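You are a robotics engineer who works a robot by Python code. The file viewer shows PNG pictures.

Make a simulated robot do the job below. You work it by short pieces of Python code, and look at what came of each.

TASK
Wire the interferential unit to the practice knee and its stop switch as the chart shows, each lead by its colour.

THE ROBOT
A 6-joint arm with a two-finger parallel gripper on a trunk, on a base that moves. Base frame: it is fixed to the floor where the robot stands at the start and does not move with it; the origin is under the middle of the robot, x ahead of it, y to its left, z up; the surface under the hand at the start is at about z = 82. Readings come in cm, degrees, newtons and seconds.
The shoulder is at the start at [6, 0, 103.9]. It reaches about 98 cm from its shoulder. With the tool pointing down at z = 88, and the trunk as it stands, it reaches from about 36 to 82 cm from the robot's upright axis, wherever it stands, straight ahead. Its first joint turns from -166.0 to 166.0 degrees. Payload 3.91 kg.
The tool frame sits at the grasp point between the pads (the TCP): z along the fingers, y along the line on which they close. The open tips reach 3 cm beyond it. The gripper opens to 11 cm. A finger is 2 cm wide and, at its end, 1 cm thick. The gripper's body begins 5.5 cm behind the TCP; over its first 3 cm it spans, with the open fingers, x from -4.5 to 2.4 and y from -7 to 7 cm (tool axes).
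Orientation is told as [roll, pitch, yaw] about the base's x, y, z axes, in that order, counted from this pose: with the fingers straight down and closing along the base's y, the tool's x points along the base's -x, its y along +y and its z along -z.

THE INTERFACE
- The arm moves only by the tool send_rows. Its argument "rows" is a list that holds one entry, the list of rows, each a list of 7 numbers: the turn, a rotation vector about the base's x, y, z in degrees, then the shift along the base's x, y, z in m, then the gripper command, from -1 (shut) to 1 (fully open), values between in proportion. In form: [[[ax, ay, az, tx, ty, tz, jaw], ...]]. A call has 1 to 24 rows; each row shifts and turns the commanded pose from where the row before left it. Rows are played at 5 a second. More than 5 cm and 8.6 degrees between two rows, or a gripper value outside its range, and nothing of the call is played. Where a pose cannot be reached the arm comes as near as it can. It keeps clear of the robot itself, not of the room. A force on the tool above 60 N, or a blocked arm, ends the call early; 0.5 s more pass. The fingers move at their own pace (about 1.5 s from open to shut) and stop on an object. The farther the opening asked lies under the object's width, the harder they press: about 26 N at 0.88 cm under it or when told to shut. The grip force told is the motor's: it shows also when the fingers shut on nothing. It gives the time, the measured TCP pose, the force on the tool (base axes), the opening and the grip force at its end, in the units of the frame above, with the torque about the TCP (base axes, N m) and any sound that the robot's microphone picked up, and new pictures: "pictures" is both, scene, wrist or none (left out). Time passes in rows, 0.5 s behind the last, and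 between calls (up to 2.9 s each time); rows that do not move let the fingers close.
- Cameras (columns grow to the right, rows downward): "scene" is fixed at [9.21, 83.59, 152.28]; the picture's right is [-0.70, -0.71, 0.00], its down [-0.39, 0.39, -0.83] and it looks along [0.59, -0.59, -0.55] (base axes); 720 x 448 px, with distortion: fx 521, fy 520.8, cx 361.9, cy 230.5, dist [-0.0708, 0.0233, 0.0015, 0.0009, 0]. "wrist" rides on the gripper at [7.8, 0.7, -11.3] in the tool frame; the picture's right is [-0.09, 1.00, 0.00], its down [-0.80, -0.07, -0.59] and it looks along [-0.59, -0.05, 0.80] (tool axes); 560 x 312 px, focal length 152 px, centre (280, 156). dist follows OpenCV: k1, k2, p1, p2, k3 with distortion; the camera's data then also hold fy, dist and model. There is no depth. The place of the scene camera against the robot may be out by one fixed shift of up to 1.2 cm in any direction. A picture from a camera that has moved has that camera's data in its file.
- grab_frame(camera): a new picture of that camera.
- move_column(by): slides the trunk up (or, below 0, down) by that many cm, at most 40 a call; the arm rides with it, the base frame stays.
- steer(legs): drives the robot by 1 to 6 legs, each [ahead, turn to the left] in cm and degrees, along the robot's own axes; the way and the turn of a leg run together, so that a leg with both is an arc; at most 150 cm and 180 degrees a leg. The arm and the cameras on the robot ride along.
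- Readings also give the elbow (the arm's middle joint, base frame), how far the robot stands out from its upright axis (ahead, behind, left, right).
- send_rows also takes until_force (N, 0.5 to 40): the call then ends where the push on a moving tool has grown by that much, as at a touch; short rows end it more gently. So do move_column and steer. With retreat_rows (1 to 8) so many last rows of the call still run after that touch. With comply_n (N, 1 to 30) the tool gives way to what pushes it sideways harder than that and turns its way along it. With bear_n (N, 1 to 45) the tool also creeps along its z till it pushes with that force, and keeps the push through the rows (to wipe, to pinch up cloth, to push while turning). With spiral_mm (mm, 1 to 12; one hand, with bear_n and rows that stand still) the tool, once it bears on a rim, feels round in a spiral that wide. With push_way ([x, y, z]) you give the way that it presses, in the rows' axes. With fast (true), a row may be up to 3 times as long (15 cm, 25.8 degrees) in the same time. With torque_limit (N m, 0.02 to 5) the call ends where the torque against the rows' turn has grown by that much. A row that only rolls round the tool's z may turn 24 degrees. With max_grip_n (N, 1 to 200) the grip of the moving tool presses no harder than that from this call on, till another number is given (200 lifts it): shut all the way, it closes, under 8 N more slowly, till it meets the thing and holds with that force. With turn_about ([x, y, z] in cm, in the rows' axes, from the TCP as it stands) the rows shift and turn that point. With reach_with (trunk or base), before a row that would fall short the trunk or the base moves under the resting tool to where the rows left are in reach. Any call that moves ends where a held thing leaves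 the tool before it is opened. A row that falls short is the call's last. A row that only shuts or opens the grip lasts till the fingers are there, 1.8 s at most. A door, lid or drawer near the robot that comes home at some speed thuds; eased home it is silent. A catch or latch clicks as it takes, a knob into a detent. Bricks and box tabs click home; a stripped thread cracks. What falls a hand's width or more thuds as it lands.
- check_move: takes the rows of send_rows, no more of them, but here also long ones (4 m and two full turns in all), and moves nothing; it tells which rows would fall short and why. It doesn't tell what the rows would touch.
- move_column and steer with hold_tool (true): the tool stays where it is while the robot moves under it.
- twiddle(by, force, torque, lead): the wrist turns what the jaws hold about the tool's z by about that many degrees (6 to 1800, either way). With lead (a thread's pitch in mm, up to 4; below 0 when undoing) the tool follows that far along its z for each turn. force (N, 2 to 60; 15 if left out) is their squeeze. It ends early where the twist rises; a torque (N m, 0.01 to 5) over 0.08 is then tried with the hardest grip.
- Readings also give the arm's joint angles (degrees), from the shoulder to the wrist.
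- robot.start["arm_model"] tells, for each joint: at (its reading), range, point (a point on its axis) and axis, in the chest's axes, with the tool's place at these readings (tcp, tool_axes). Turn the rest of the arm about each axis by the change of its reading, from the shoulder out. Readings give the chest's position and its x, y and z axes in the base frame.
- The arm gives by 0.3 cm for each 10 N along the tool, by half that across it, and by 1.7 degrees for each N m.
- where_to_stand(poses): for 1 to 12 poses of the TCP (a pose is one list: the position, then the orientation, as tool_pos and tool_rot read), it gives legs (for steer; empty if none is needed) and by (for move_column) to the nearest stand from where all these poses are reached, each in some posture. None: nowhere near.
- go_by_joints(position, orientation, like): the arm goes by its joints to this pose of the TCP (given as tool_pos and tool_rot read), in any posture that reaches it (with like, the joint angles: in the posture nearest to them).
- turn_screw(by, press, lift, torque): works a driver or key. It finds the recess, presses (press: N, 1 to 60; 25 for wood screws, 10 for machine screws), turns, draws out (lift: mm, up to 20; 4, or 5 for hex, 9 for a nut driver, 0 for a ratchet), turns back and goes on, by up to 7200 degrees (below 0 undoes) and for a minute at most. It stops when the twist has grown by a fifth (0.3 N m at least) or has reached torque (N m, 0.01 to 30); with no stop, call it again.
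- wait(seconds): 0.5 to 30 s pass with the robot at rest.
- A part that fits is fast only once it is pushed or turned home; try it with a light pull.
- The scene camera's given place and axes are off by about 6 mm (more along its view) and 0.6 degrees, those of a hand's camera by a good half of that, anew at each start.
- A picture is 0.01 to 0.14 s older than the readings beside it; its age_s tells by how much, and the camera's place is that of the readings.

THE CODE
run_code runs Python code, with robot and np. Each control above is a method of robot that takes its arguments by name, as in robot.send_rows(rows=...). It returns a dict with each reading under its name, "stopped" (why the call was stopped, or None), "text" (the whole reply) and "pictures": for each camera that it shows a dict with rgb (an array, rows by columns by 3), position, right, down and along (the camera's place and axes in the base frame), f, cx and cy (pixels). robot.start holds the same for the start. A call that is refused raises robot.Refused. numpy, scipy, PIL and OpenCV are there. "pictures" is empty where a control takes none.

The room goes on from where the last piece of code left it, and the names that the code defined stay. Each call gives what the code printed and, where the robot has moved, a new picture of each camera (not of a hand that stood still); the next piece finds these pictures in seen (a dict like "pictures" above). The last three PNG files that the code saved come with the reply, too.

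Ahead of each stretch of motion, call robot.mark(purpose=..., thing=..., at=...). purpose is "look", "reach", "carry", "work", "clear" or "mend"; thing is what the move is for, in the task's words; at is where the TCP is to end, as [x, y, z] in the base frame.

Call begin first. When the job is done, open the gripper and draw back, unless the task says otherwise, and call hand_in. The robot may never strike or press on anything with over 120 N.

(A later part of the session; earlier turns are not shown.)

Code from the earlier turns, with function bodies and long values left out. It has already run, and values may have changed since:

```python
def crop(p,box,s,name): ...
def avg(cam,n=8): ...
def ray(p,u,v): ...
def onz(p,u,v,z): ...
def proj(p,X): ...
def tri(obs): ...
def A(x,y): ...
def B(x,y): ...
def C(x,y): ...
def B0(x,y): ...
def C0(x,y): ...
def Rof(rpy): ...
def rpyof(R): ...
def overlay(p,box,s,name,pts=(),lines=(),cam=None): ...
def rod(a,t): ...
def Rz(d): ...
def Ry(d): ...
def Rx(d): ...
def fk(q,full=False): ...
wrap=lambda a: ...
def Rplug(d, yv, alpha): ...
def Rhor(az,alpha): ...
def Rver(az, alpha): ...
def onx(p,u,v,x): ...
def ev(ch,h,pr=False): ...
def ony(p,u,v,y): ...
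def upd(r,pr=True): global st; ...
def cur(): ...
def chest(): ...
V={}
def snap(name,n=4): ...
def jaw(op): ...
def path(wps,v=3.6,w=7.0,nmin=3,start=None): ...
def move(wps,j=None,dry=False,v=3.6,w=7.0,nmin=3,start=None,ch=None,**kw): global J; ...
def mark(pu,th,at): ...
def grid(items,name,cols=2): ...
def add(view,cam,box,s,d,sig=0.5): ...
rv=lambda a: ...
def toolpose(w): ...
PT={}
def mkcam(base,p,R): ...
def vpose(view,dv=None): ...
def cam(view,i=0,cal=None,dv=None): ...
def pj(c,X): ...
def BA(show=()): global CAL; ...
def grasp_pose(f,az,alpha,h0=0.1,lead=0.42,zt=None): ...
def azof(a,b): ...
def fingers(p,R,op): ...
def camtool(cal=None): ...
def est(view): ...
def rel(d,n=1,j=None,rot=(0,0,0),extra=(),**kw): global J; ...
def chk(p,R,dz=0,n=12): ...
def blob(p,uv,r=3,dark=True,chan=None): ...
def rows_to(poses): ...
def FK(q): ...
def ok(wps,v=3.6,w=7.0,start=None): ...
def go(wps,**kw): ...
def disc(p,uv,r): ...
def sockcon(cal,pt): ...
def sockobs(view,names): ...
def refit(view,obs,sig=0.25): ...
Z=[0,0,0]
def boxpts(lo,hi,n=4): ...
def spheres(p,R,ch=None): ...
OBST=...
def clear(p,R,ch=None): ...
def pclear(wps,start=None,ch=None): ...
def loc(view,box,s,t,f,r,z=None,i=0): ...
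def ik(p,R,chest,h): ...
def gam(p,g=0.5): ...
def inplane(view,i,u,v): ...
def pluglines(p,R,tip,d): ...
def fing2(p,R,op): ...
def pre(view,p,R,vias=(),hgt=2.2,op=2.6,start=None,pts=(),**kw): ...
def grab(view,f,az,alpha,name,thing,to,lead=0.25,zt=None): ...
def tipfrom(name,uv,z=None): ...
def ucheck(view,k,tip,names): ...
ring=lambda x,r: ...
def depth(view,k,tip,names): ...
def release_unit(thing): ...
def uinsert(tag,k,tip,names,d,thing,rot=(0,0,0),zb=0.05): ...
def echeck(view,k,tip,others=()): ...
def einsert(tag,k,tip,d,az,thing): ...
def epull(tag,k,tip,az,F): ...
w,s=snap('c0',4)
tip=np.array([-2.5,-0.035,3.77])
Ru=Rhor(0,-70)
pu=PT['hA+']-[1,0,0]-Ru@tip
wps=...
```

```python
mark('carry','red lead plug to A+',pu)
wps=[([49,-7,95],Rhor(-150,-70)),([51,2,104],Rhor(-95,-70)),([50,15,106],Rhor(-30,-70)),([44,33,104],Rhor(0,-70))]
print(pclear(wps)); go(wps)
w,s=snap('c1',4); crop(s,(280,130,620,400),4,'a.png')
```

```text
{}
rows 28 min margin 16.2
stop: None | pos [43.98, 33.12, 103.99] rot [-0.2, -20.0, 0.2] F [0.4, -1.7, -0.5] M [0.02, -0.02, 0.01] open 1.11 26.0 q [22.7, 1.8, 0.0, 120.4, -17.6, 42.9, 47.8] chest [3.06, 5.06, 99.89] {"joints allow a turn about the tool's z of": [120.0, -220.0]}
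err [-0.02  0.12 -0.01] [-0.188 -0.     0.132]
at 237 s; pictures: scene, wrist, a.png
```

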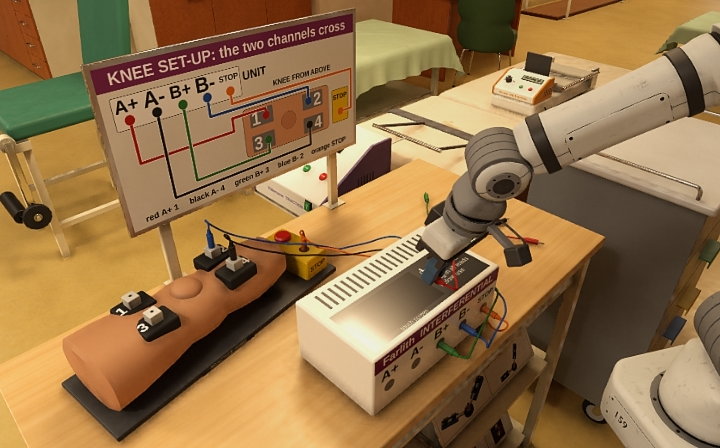

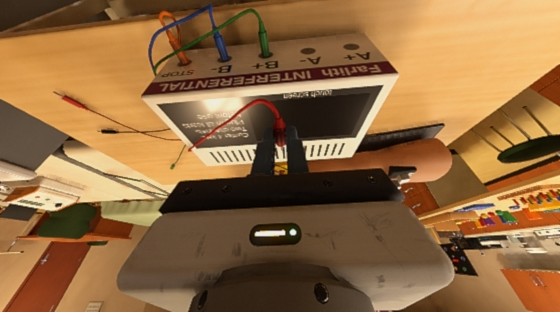

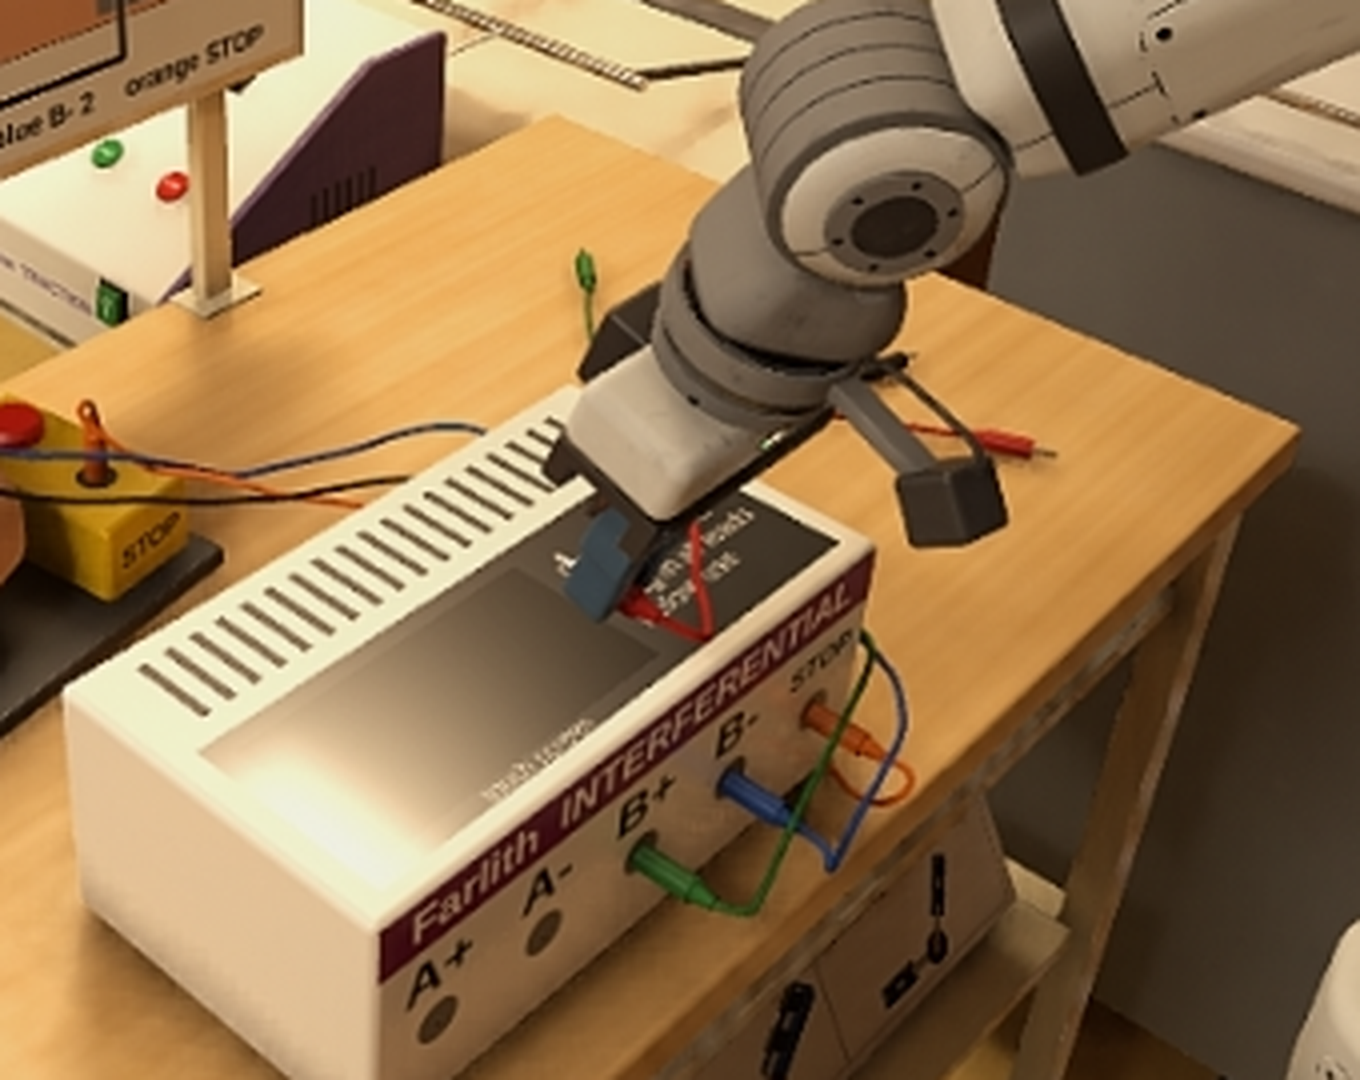

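```python
wps=[([40,43,102],Ru),([37.8,44.2,98],Ru)]
print(pclear(wps)); go(wps,v=2.2)
w,s=snap('c2',4); crop(s,(280,130,620,430),4,'a.png'); crop(w,(0,0,400,220),3,'b.png')
```

```text
{}
rows 10 min margin 24.4
stop: None | pos [37.8, 43.97, 97.91] rot [0.4, -20.2, 0.0] F [0.7, -1.9, -0.2] M [-0.06, -0.01, 0.05] open 1.08 26.2 q [5.5, 10.7, 0.0, 120.1, -25.4, 39.6, 72.2] chest [3.07, 5.06, 99.9] {"joints allow a turn about the tool's z of": [100.0, -240.0]}
err [ 0.   -0.23 -0.09] [ 0.376 -0.2    0.137]
at 240 s; pictures: scene, wrist, a.png, b.png
```

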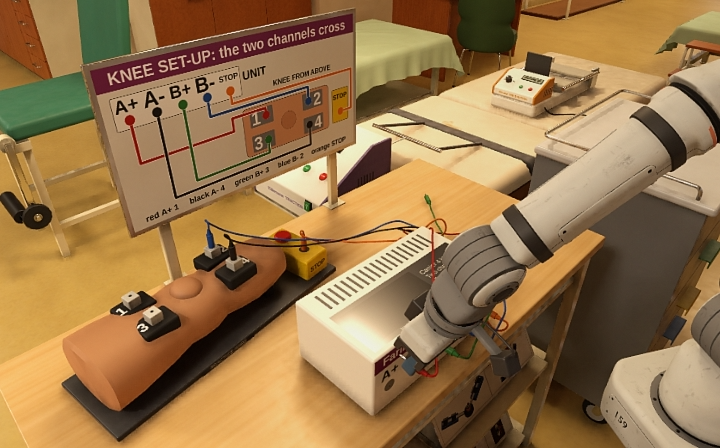

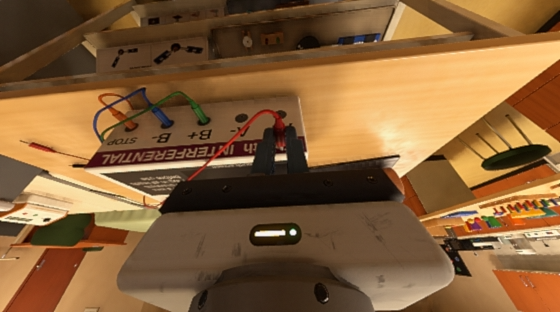

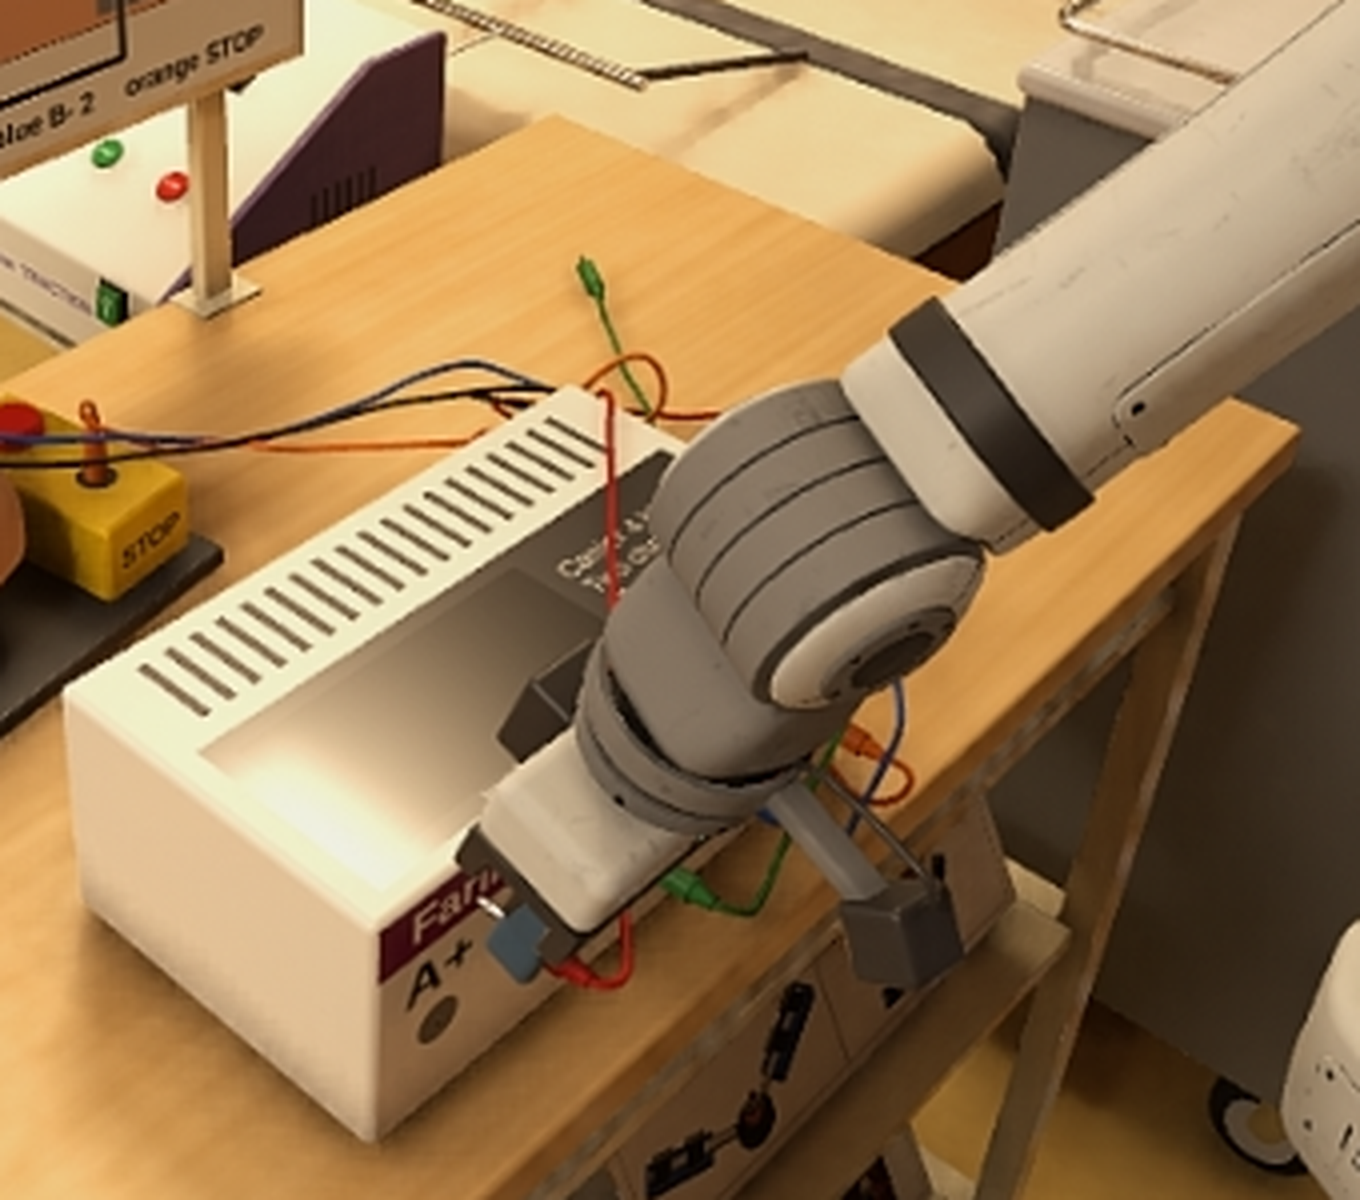

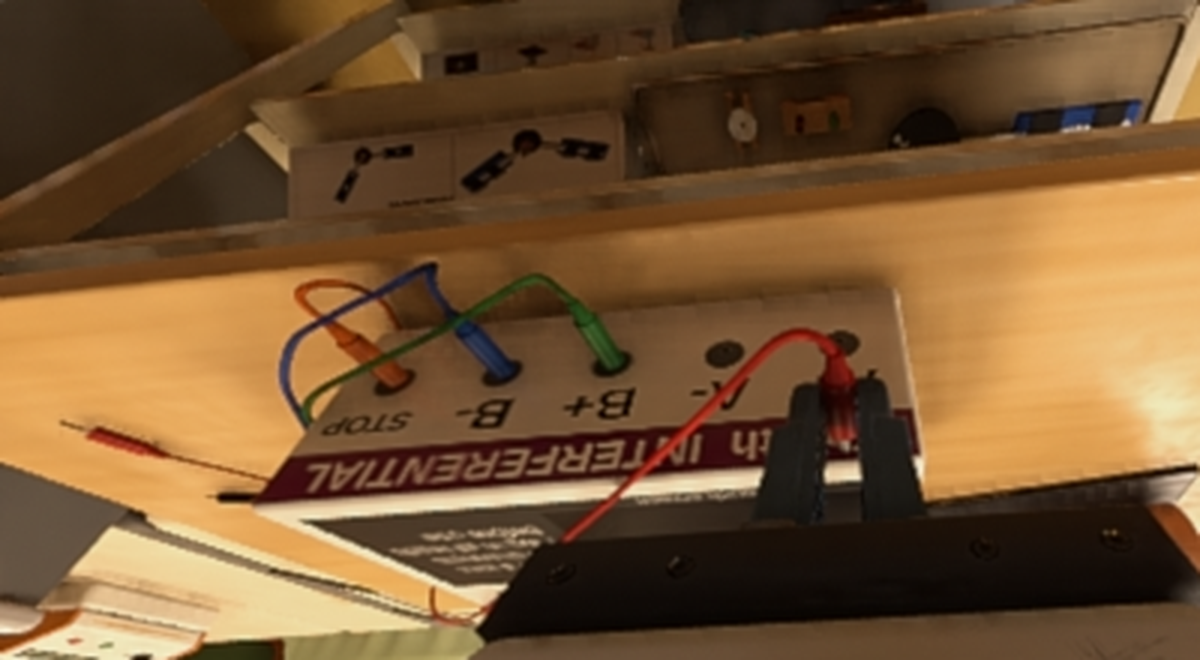

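```python
wps=[(pu+[-0.6,0.3,3],Ru),(pu,Ru)]
print(pclear(wps)); go(wps,v=2.0)
d=ucheck('u7','A+',tip,['A-'])
```

```text
{'unit': (2.9, 'body')}
rows 7 min margin 23.3
stop: None | pos [38.3, 44.09, 89.83] rot [-0.1, -19.8, -0.1] F [0.7, -2.0, 1.6] M [-0.08, 0.02, 0.07] open 1.08 25.9 q [6.0, 19.6, 0.0, 123.4, -33.7, 29.5, 82.1] chest [3.06, 5.03, 99.9] {"joints allow a turn about the tool's z of": [90.0, -250.0]}
err [-0.04   0.101  0.247] [-0.094  0.2   -0.134]
code21:8: RuntimeWarning: invalid value encountered in scalar divide
  u,v=(wgt*xx).sum()/wgt.sum(),(wgt*yy).sum()/wgt.sum()
numpy/_core/fromnumeric.py:3860: RuntimeWarning: Mean of empty slice.
  return _methods._mean(a, axis=axis, dtype=dtype,
numpy/_core/_methods.py:144: RuntimeWarning: invalid value encountered in scalar divide
  ret = ret.dtype.type(ret / rcount)
hA- [nan nan] [nan nan]
Traceback (most recent call last):
  File "code92", line 3, in <module>
    d=ucheck('u7','A+',tip,['A-'])
  File "code56", line 8, in ucheck
    if names: refit(view,sockobs(view,names))
              ~~~~~^^^^^^^^^^^^^^^^^^^^^^^^^^
  File "code28", line 11, in refit
    DV[view]=least_squares(f,np.zeros(6)).x; print('dv',DV[view])
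             ~~~~~~~~~~~~~^^^^^^^^^^^^^^^
ValueError: Residuals are not finite in the initial point.
at 242 s; pictures: scene, wrist
```

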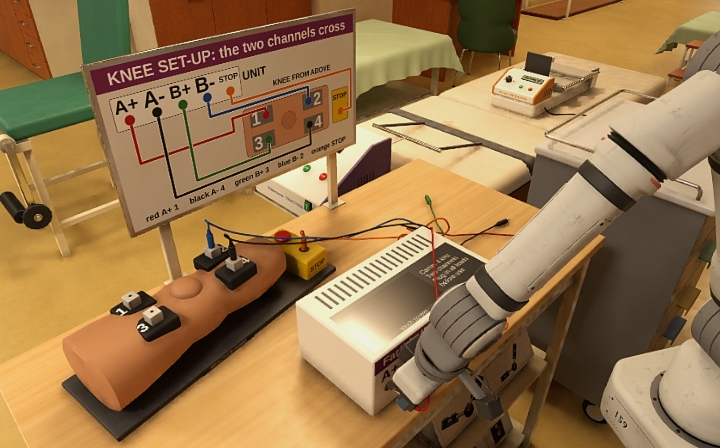

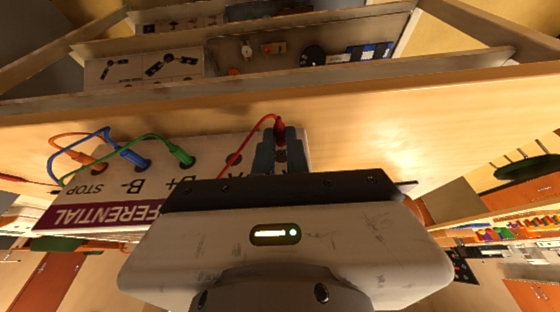

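```python
d=ucheck('u7','A+',tip,None)
grid([(gam(V['g7b'][0],.7),(255,105,305,170),10),(gam(V['c2'][0],.7),(255,105,305,170),10),(gam(V['u7'][0],.6),(255,105,305,170),10)],'c.png')
```

```text
hole-tip [ 1.126 -0.076 -0.208] [ -0.091 -19.791  -0.185]
(np.int64(364), np.int64(356), np.int64(444), np.int64(426))
at 242 s; pictures: a.png, b.png, c.png
```

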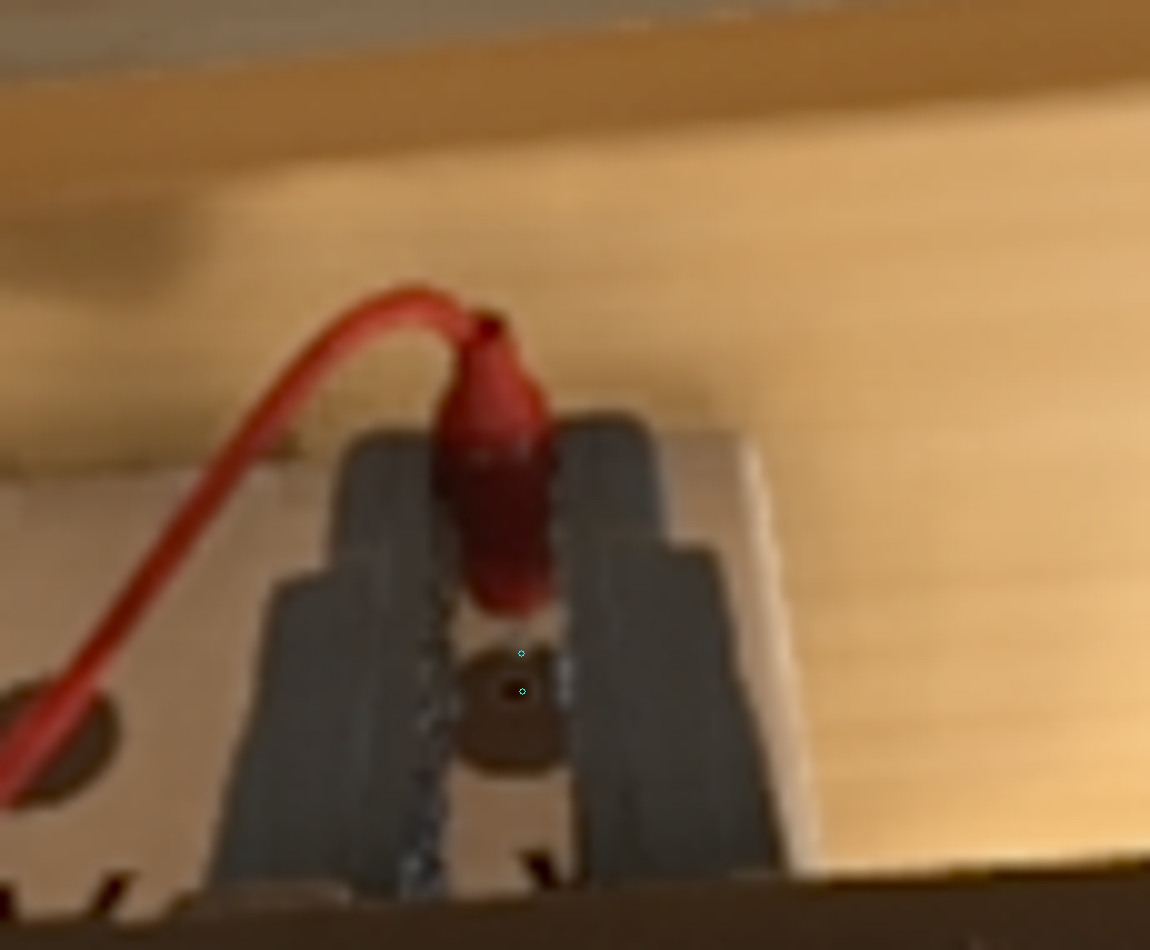

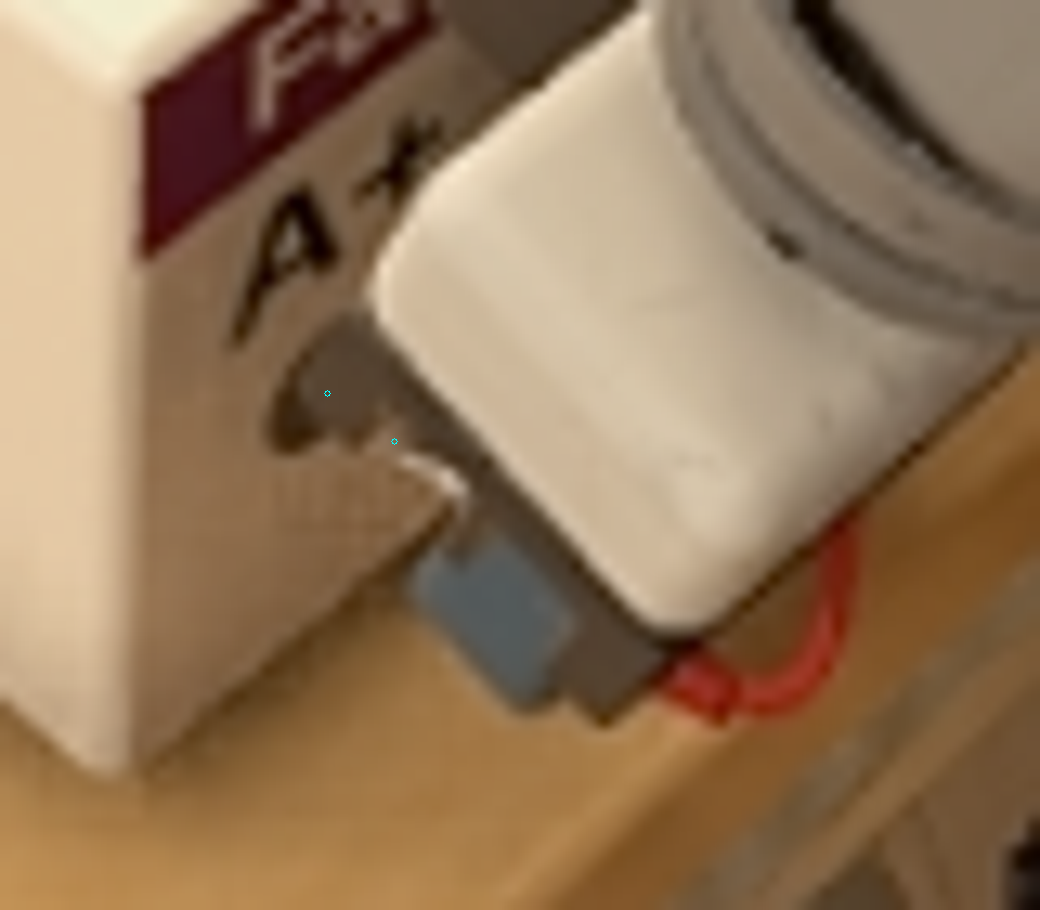

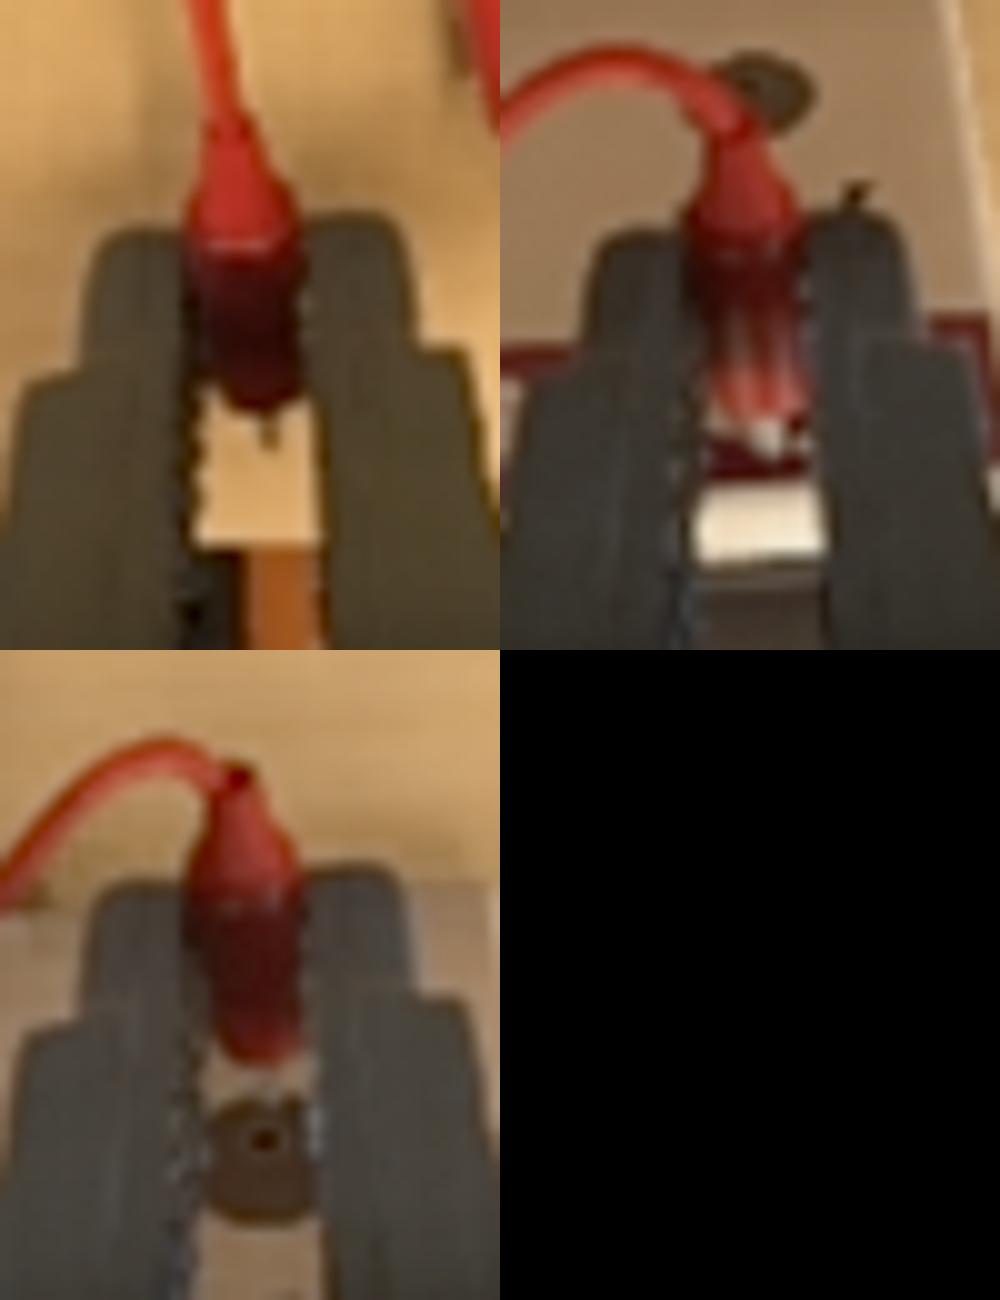

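```python
refit('u7',sockobs('u7',['A+']))
p,R=vpose('u7'); d=PT['hA+']-p-R@tip; print(d)
d,done=uinsert('u7','A+',tip,None,d,'red lead plug into A+'); print(done)
crop(gam(V['u7j' if 'u7j' in V else 'u7i'][0],.7),(230,85,345,180),8,'a.png')
```

```text
hA+ [281.561 154.061] [-0.597 -0.025]
dv [ 0.006  0.059  0.004  0.005 -0.001  0.009]
[ 1.12  -0.136 -0.212]
stop: stopped in row 15: the force on the tool changed by as much as was asked; the commanded pose now lies on the row's line, as far along as the tool got | pos [40.38, 44.06, 89.7] rot [0.0, -19.7, -0.4] F [1.6, 0.1, 1.2] M [-0.02, -0.06, 0.01] open 1.08 26.5 q [8.2, 20.8, 0.0, 121.5, -33.1, 29.1, 79.4] chest [3.07, 5.06, 99.89] {"joints allow a turn about the tool's z of": [90.0, -250.0], 'stopped in row 15': "the force on the tool changed by as much as was asked; the commanded pose now lies on the row's line, as far along as the tool got"}
hole-tip [-0.991  0.046  0.005]
stop: None | pos [40.8, 43.99, 89.67] rot [-0.1, -19.3, -0.3] F [-7.7, -0.1, 1.2] M [-0.03, 0.17, 0.04] open 1.08 26.0 q [8.9, 21.2, 0.0, 120.8, -31.6, 29.3, 77.4] chest [3.03, 5.13, 99.86] {'mean force': [-7.96, 0.39, 0.4], "joints allow a turn about the tool's z of": [90.0, -250.0], 'heard': 'snap'}
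hole-tip [-1.369  0.047 -0.024]
True
at 247 s; pictures: scene, wrist, a.png
```

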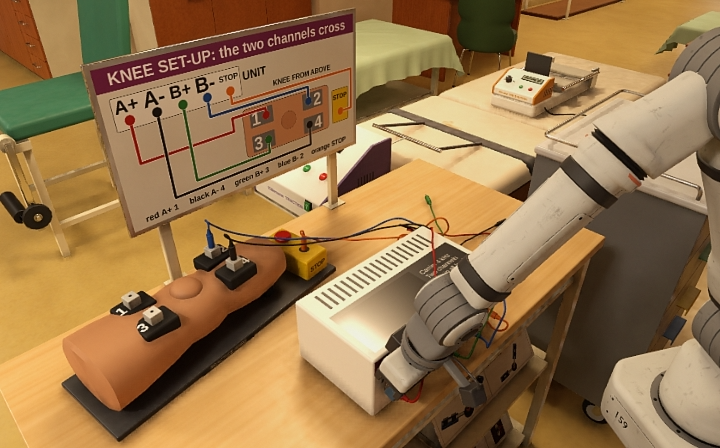

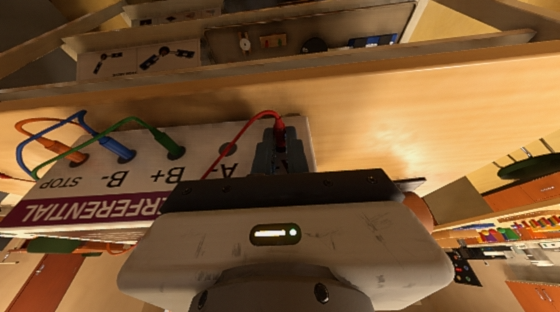

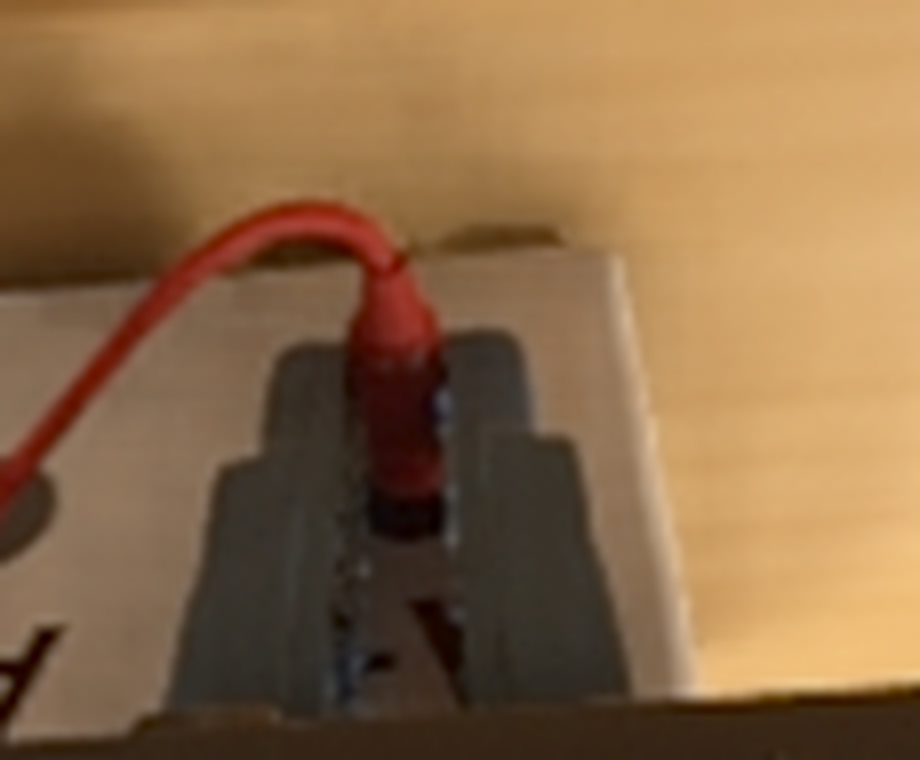

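```python
r=rel([-0.48,0,0],2,extra=[Z]*3); d=depth('u7k','hA+',tip,None)
crop(V['u7k'][1],(380,170,560,280),8,'a.png')
```

```text
stop: None | pos [40.77, 43.99, 89.64] rot [0.0, -19.9, -0.5] F [3.1, 0.1, 0.1] M [-0.06, -0.1, 0.01] open 1.08 25.9 q [8.6, 21.0, 0.0, 121.2, -33.1, 29.1, 79.1] chest [3.1, 5.09, 99.78] {'mean force': [4.04, -0.97, 0.23], "joints allow a turn about the tool's z of": [90.0, -250.0]}
hole-tip [-1.401  0.057 -0.043]
at 248 s; pictures: scene, wrist, a.png
```

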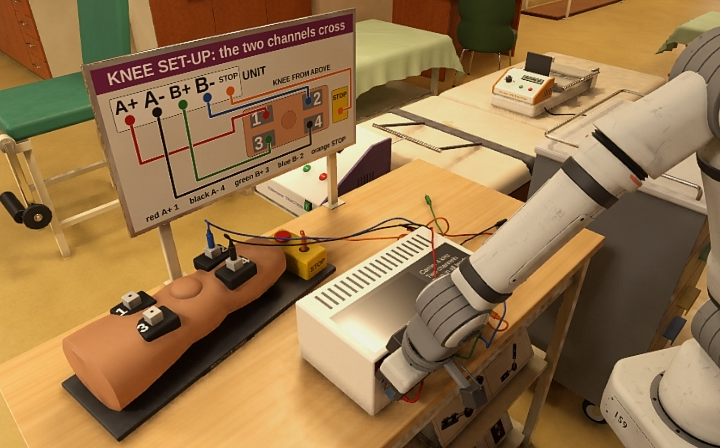

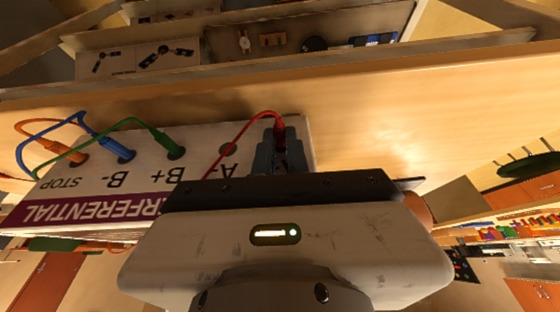

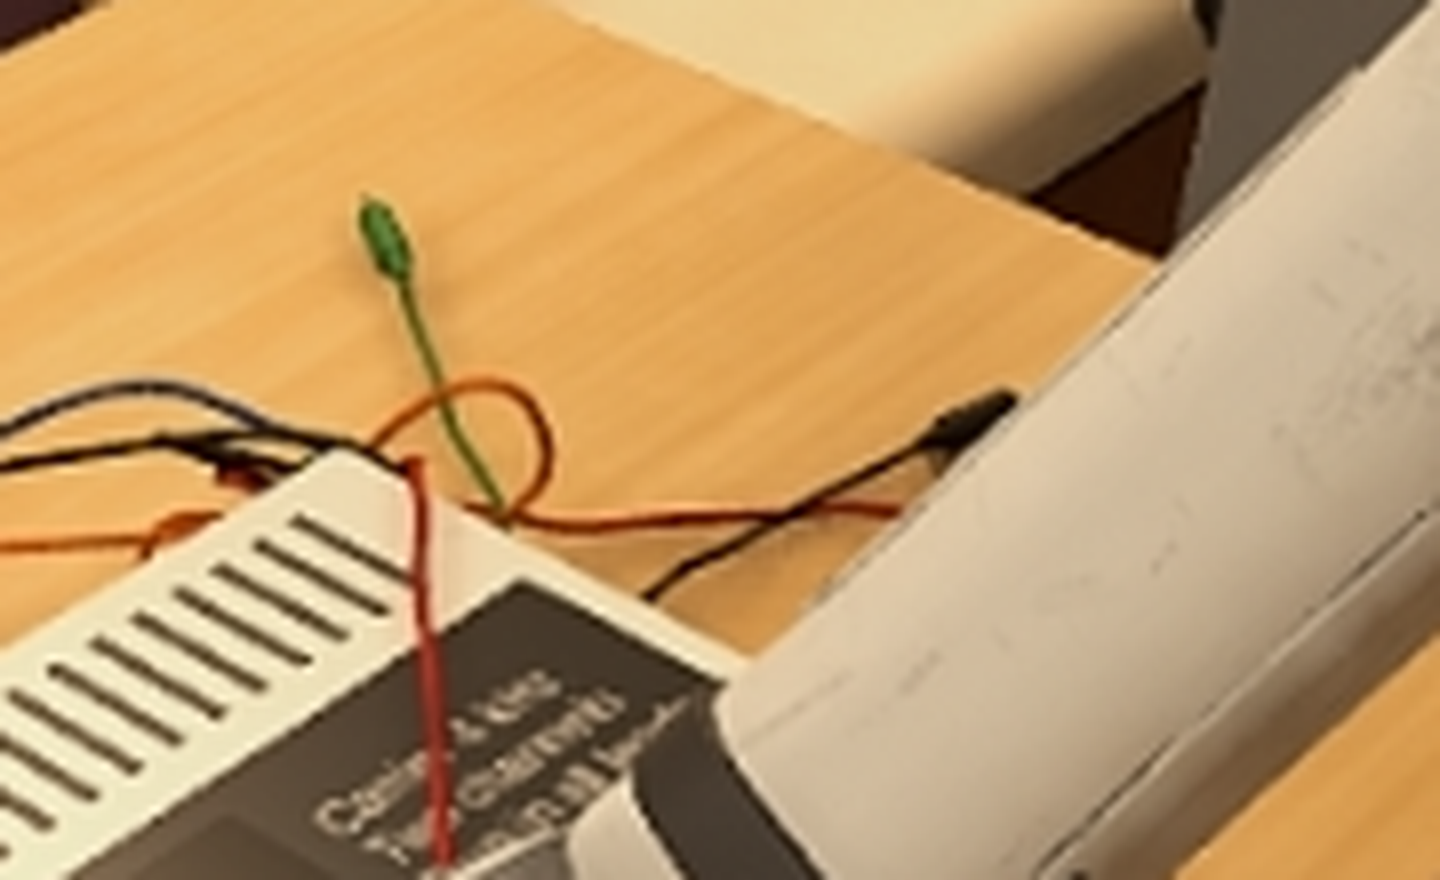

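```python
t,f,r_,az=loc('u7k',(380,170),8,(1040,388),(1012,400),(920,445),i=1)
pg,Rg=grasp_pose(f,az,-70,h0=0,lead=0.25); print(pg,clear(pg,Rg))
p,R=release_unit('red lead plug at A+')
mark('reach','black lead free plug',pg)
wps=[(p+[-1.2,0,4],R),([40,42,101],R),([52,22,105],Rhor(-40,-80)),([59,5,103],Rhor(-75,-80))]
print(pclear(wps)); go(wps,j=jaw(2.6))
w,s=snap('h8',6); crop(w,(0,0,560,200),3,'a.png'); crop(s,(280,130,620,430),4,'b.png')
```

```text
t,f,r [ 58.893 -16.897  82.57 ] [ 59.13  -15.694  82.57 ] [ 59.725 -11.565  82.57 ] az -98.8744924583412 len 1.2259220310770718 5.39633891554977
[ 59.472 -13.505  85.131] {}
stop: None | pos [40.6, 43.96, 89.54] rot [0.0, -19.9, -0.5] F [-0.1, -0.7, -0.6] M [-0.03, -0.02, 0.02] open 2.48 0.0 q [8.6, 21.1, 0.0, 121.2, -33.1, 29.0, 79.1] chest [3.07, 5.09, 99.78] {'mean force': [-0.21, 0.21, 0.54], "joints allow a turn about the tool's z of": [90.0, -250.0]}
{'unit': (1.8, 'body')}
rows 18 min margin 25.8
stop: None | pos [59.08, 4.95, 103.08] rot [0.0, -9.5, -75.0] F [0.1, -0.3, 0.0] M [-0.01, 0.02, 0.0] open 2.48 0.1 q [61.5, 19.9, 0.0, 96.3, -10.5, 61.3, 77.6] chest [3.07, 5.07, 99.78] {"joints allow a turn about the tool's z of": [90.0, -250.0]}
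err [ 0.08 -0.05  0.08] [0.483 0.129 0.   ]
at 253 s; pictures: scene, wrist, a.png, b.png
```

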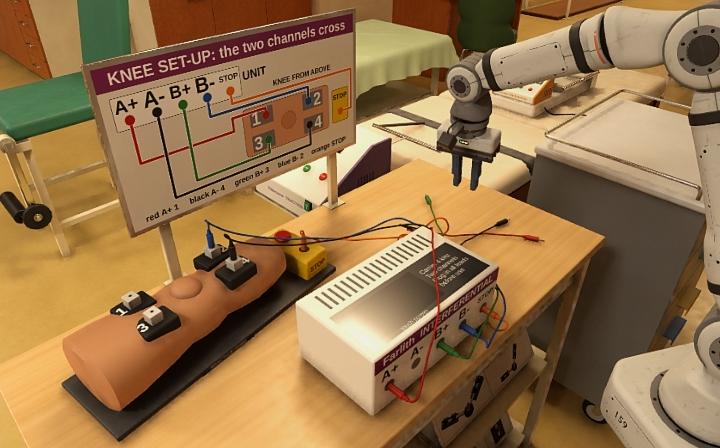

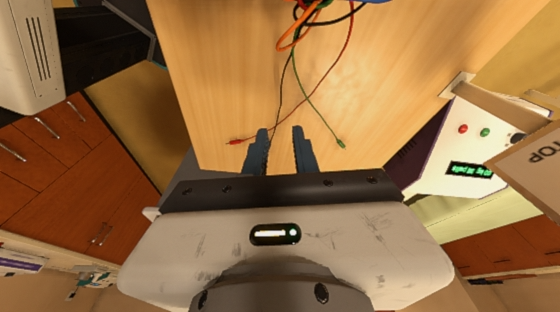

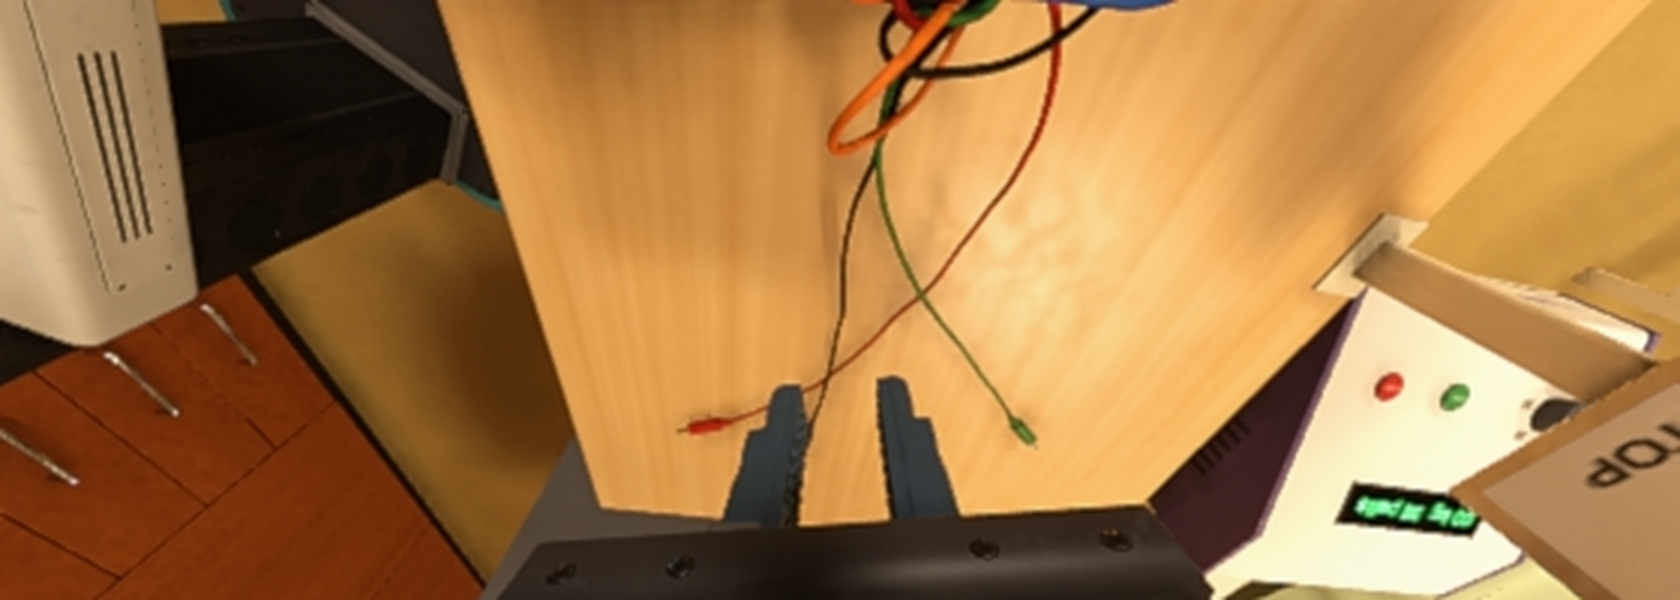

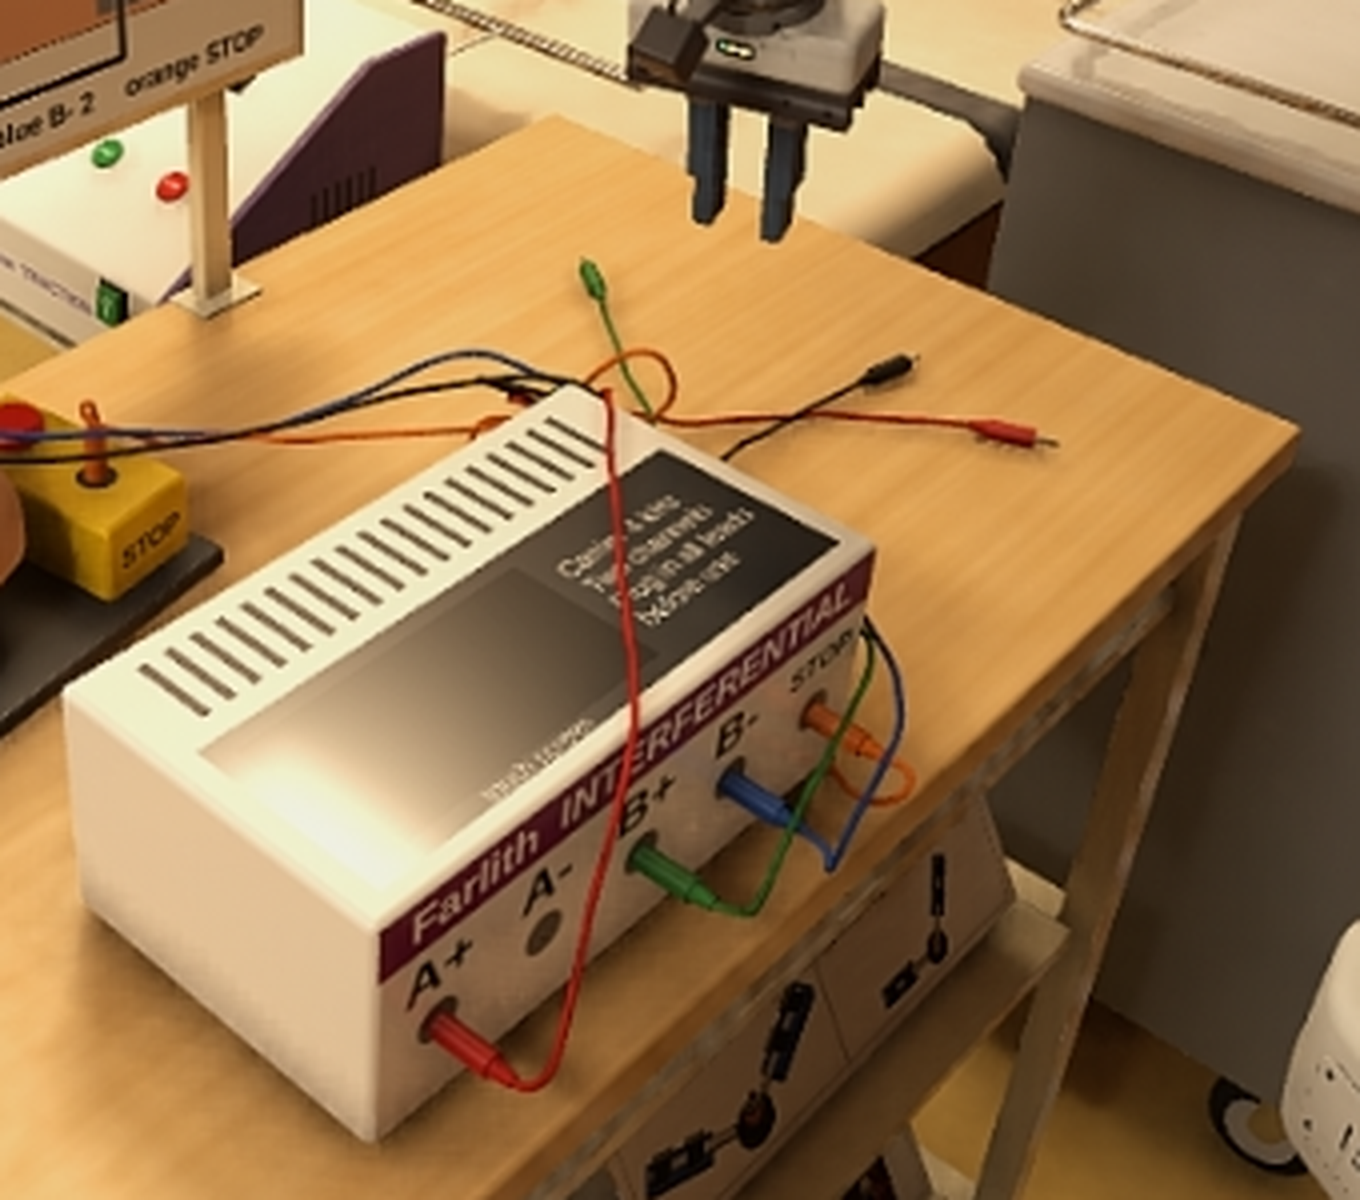

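```python
t,f,r_,az=loc('h8',(280,130),4,(920,358),(910,362),(862,381),i=1)
pg,Rg=grasp_pose(f,az,-70,h0=0,lead=0.25)
pre('p8',pg,Rg,vias=[([59.4,-9,98],Rhor(-92,-73))],start=est('h8'),pts=[t,f,r_],v=3,op=2.6)
```

```text
t,f,r [ 58.649 -16.506  82.57 ] [ 58.836 -15.677  82.57 ] [ 59.731 -11.789  82.57 ] az -102.92701102548318 len 0.8498171033818919 4.839216668344242
{}
rows 11 min margin 42.4
stop: None | pos [59.45, -13.61, 87.36] rot [0.0, -20.4, -102.8] F [-0.6, -0.7, -0.6] M [-0.01, 0.02, 0.0] open 2.48 0.1 q [76.4, 38.1, 0.0, 94.9, -27.5, 48.8, 104.4] chest [3.06, 5.07, 99.78] {"joints allow a turn about the tool's z of": [60.0, -270.0]}
err [ 0.118 -0.092  0.029] [-0.39   0.089  0.127]
at 256 s; pictures: scene, wrist, a.png
```

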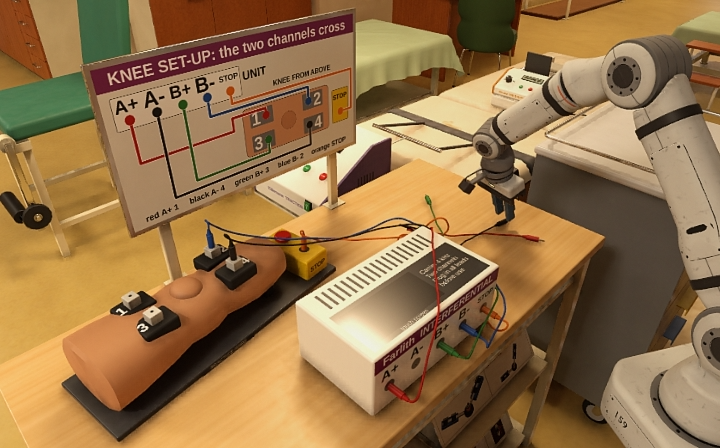

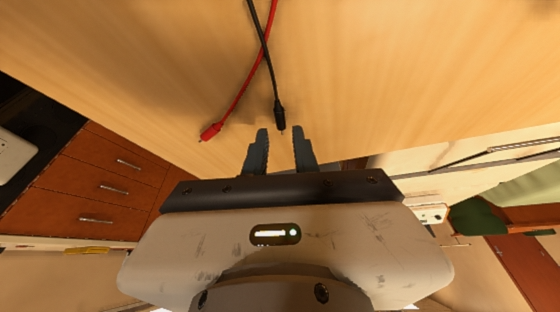

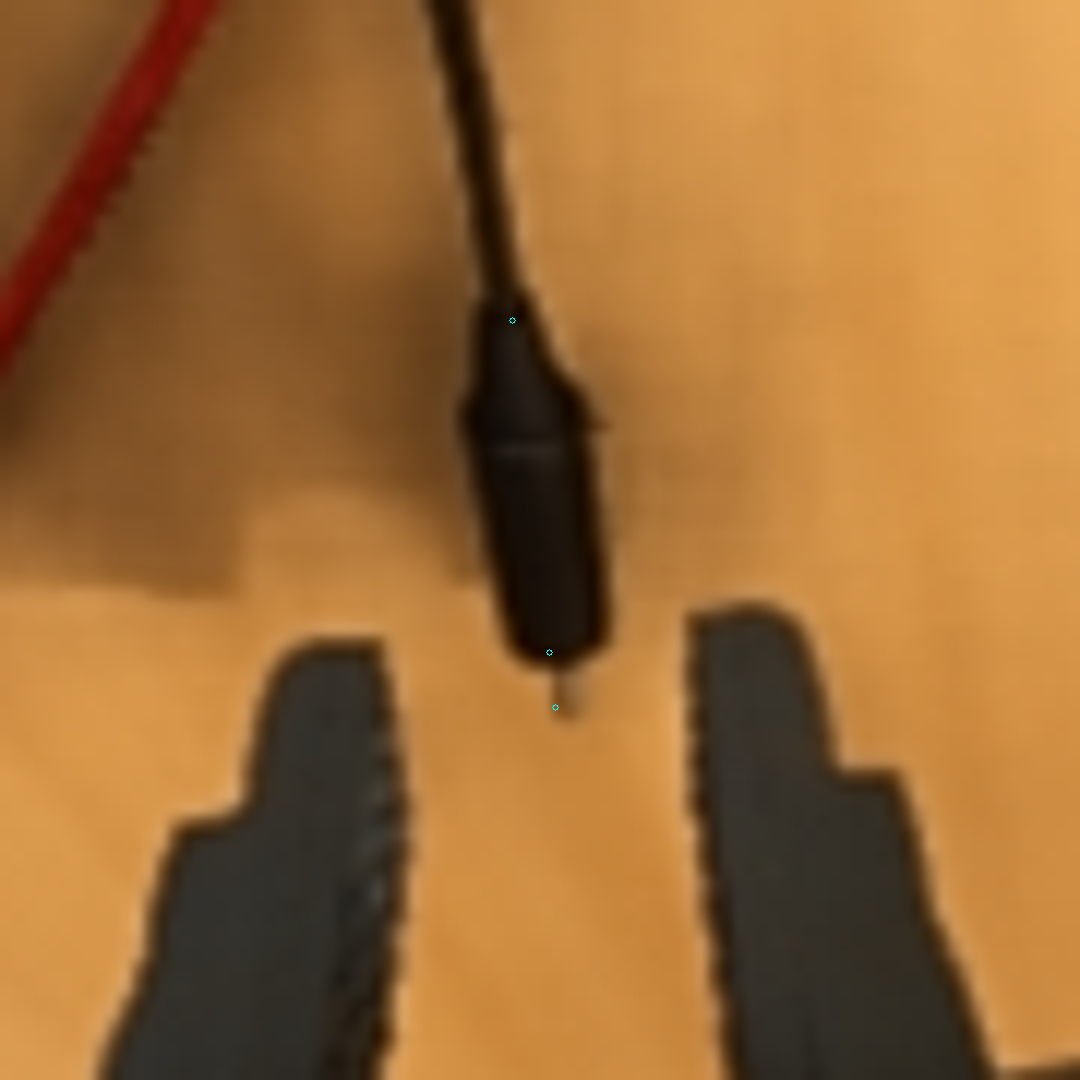

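```python
t,f,r_,az=loc('p8',(235,75),12,(568,718),(557,630),(503,305))
grab('p8',f,az,-70,'g8','black lead plug to A-',PT['hA-']+[-4.6,0,2.7],lead=0.25)
```

```text
t,f,r [ 58.728 -16.716  82.57 ] [ 59.008 -15.409  82.57 ] [ 59.707 -11.624  82.57 ] az -100.8872457591276 len 1.3367731857277272 5.185191331062524
rows 4 min margin 51.3
stop: None | pos [59.46, -13.25, 85.56] rot [-0.1, -19.7, -100.9] F [0.4, -0.4, 0.2] M [0.01, -0.03, 0.0] open 2.48 0.1 q [76.3, 39.3, 0.0, 95.8, -27.7, 46.2, 103.5] chest [3.06, 5.07, 99.78] {"joints allow a turn about the tool's z of": [70.0, -270.0]}
err [ 0.034 -0.017  0.079] [ 0.312  0.036 -0.047]
stop: None | pos [59.48, -13.26, 85.18] rot [0.0, -19.7, -100.9] F [-0.1, 0.5, 0.7] M [-0.02, 0.0, -0.02] open 2.48 0.1 q [76.3, 39.7, 0.0, 95.8, -27.8, 45.9, 103.8] chest [3.06, 5.08, 99.77] {"joints allow a turn about the tool's z of": [70.0, -270.0], 'a touch in row 6; it went on from row 8': ''}
aim [ 59.426 -13.233  85.131]
stop: None | pos [59.49, -13.26, 85.19] rot [0.0, -19.7, -100.9] F [0.3, -0.5, 0.4] M [-0.03, -0.05, 0.0] open 1.08 26.2 q [76.3, 39.7, 0.0, 95.8, -27.8, 45.9, 103.8] chest [3.07, 5.07, 99.78] {'mean force': [0.39, -0.32, 1.18], "joints allow a turn about the tool's z of": [70.0, -270.0]}
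stop: None | pos [59.42, -13.11, 86.82] rot [-0.1, -19.7, -100.9] F [-0.8, -0.6, 1.2] M [-0.02, -0.03, 0.03] open 1.08 26.2 q [76.3, 38.3, 0.0, 95.4, -27.1, 47.4, 102.7] chest [3.07, 5.07, 99.77] {"joints allow a turn about the tool's z of": [70.0, -270.0]}
scene box (np.int64(477), np.int64(190), np.int64(537), np.int64(240))
at 261 s; pictures: scene, wrist, a.png, b.png
```

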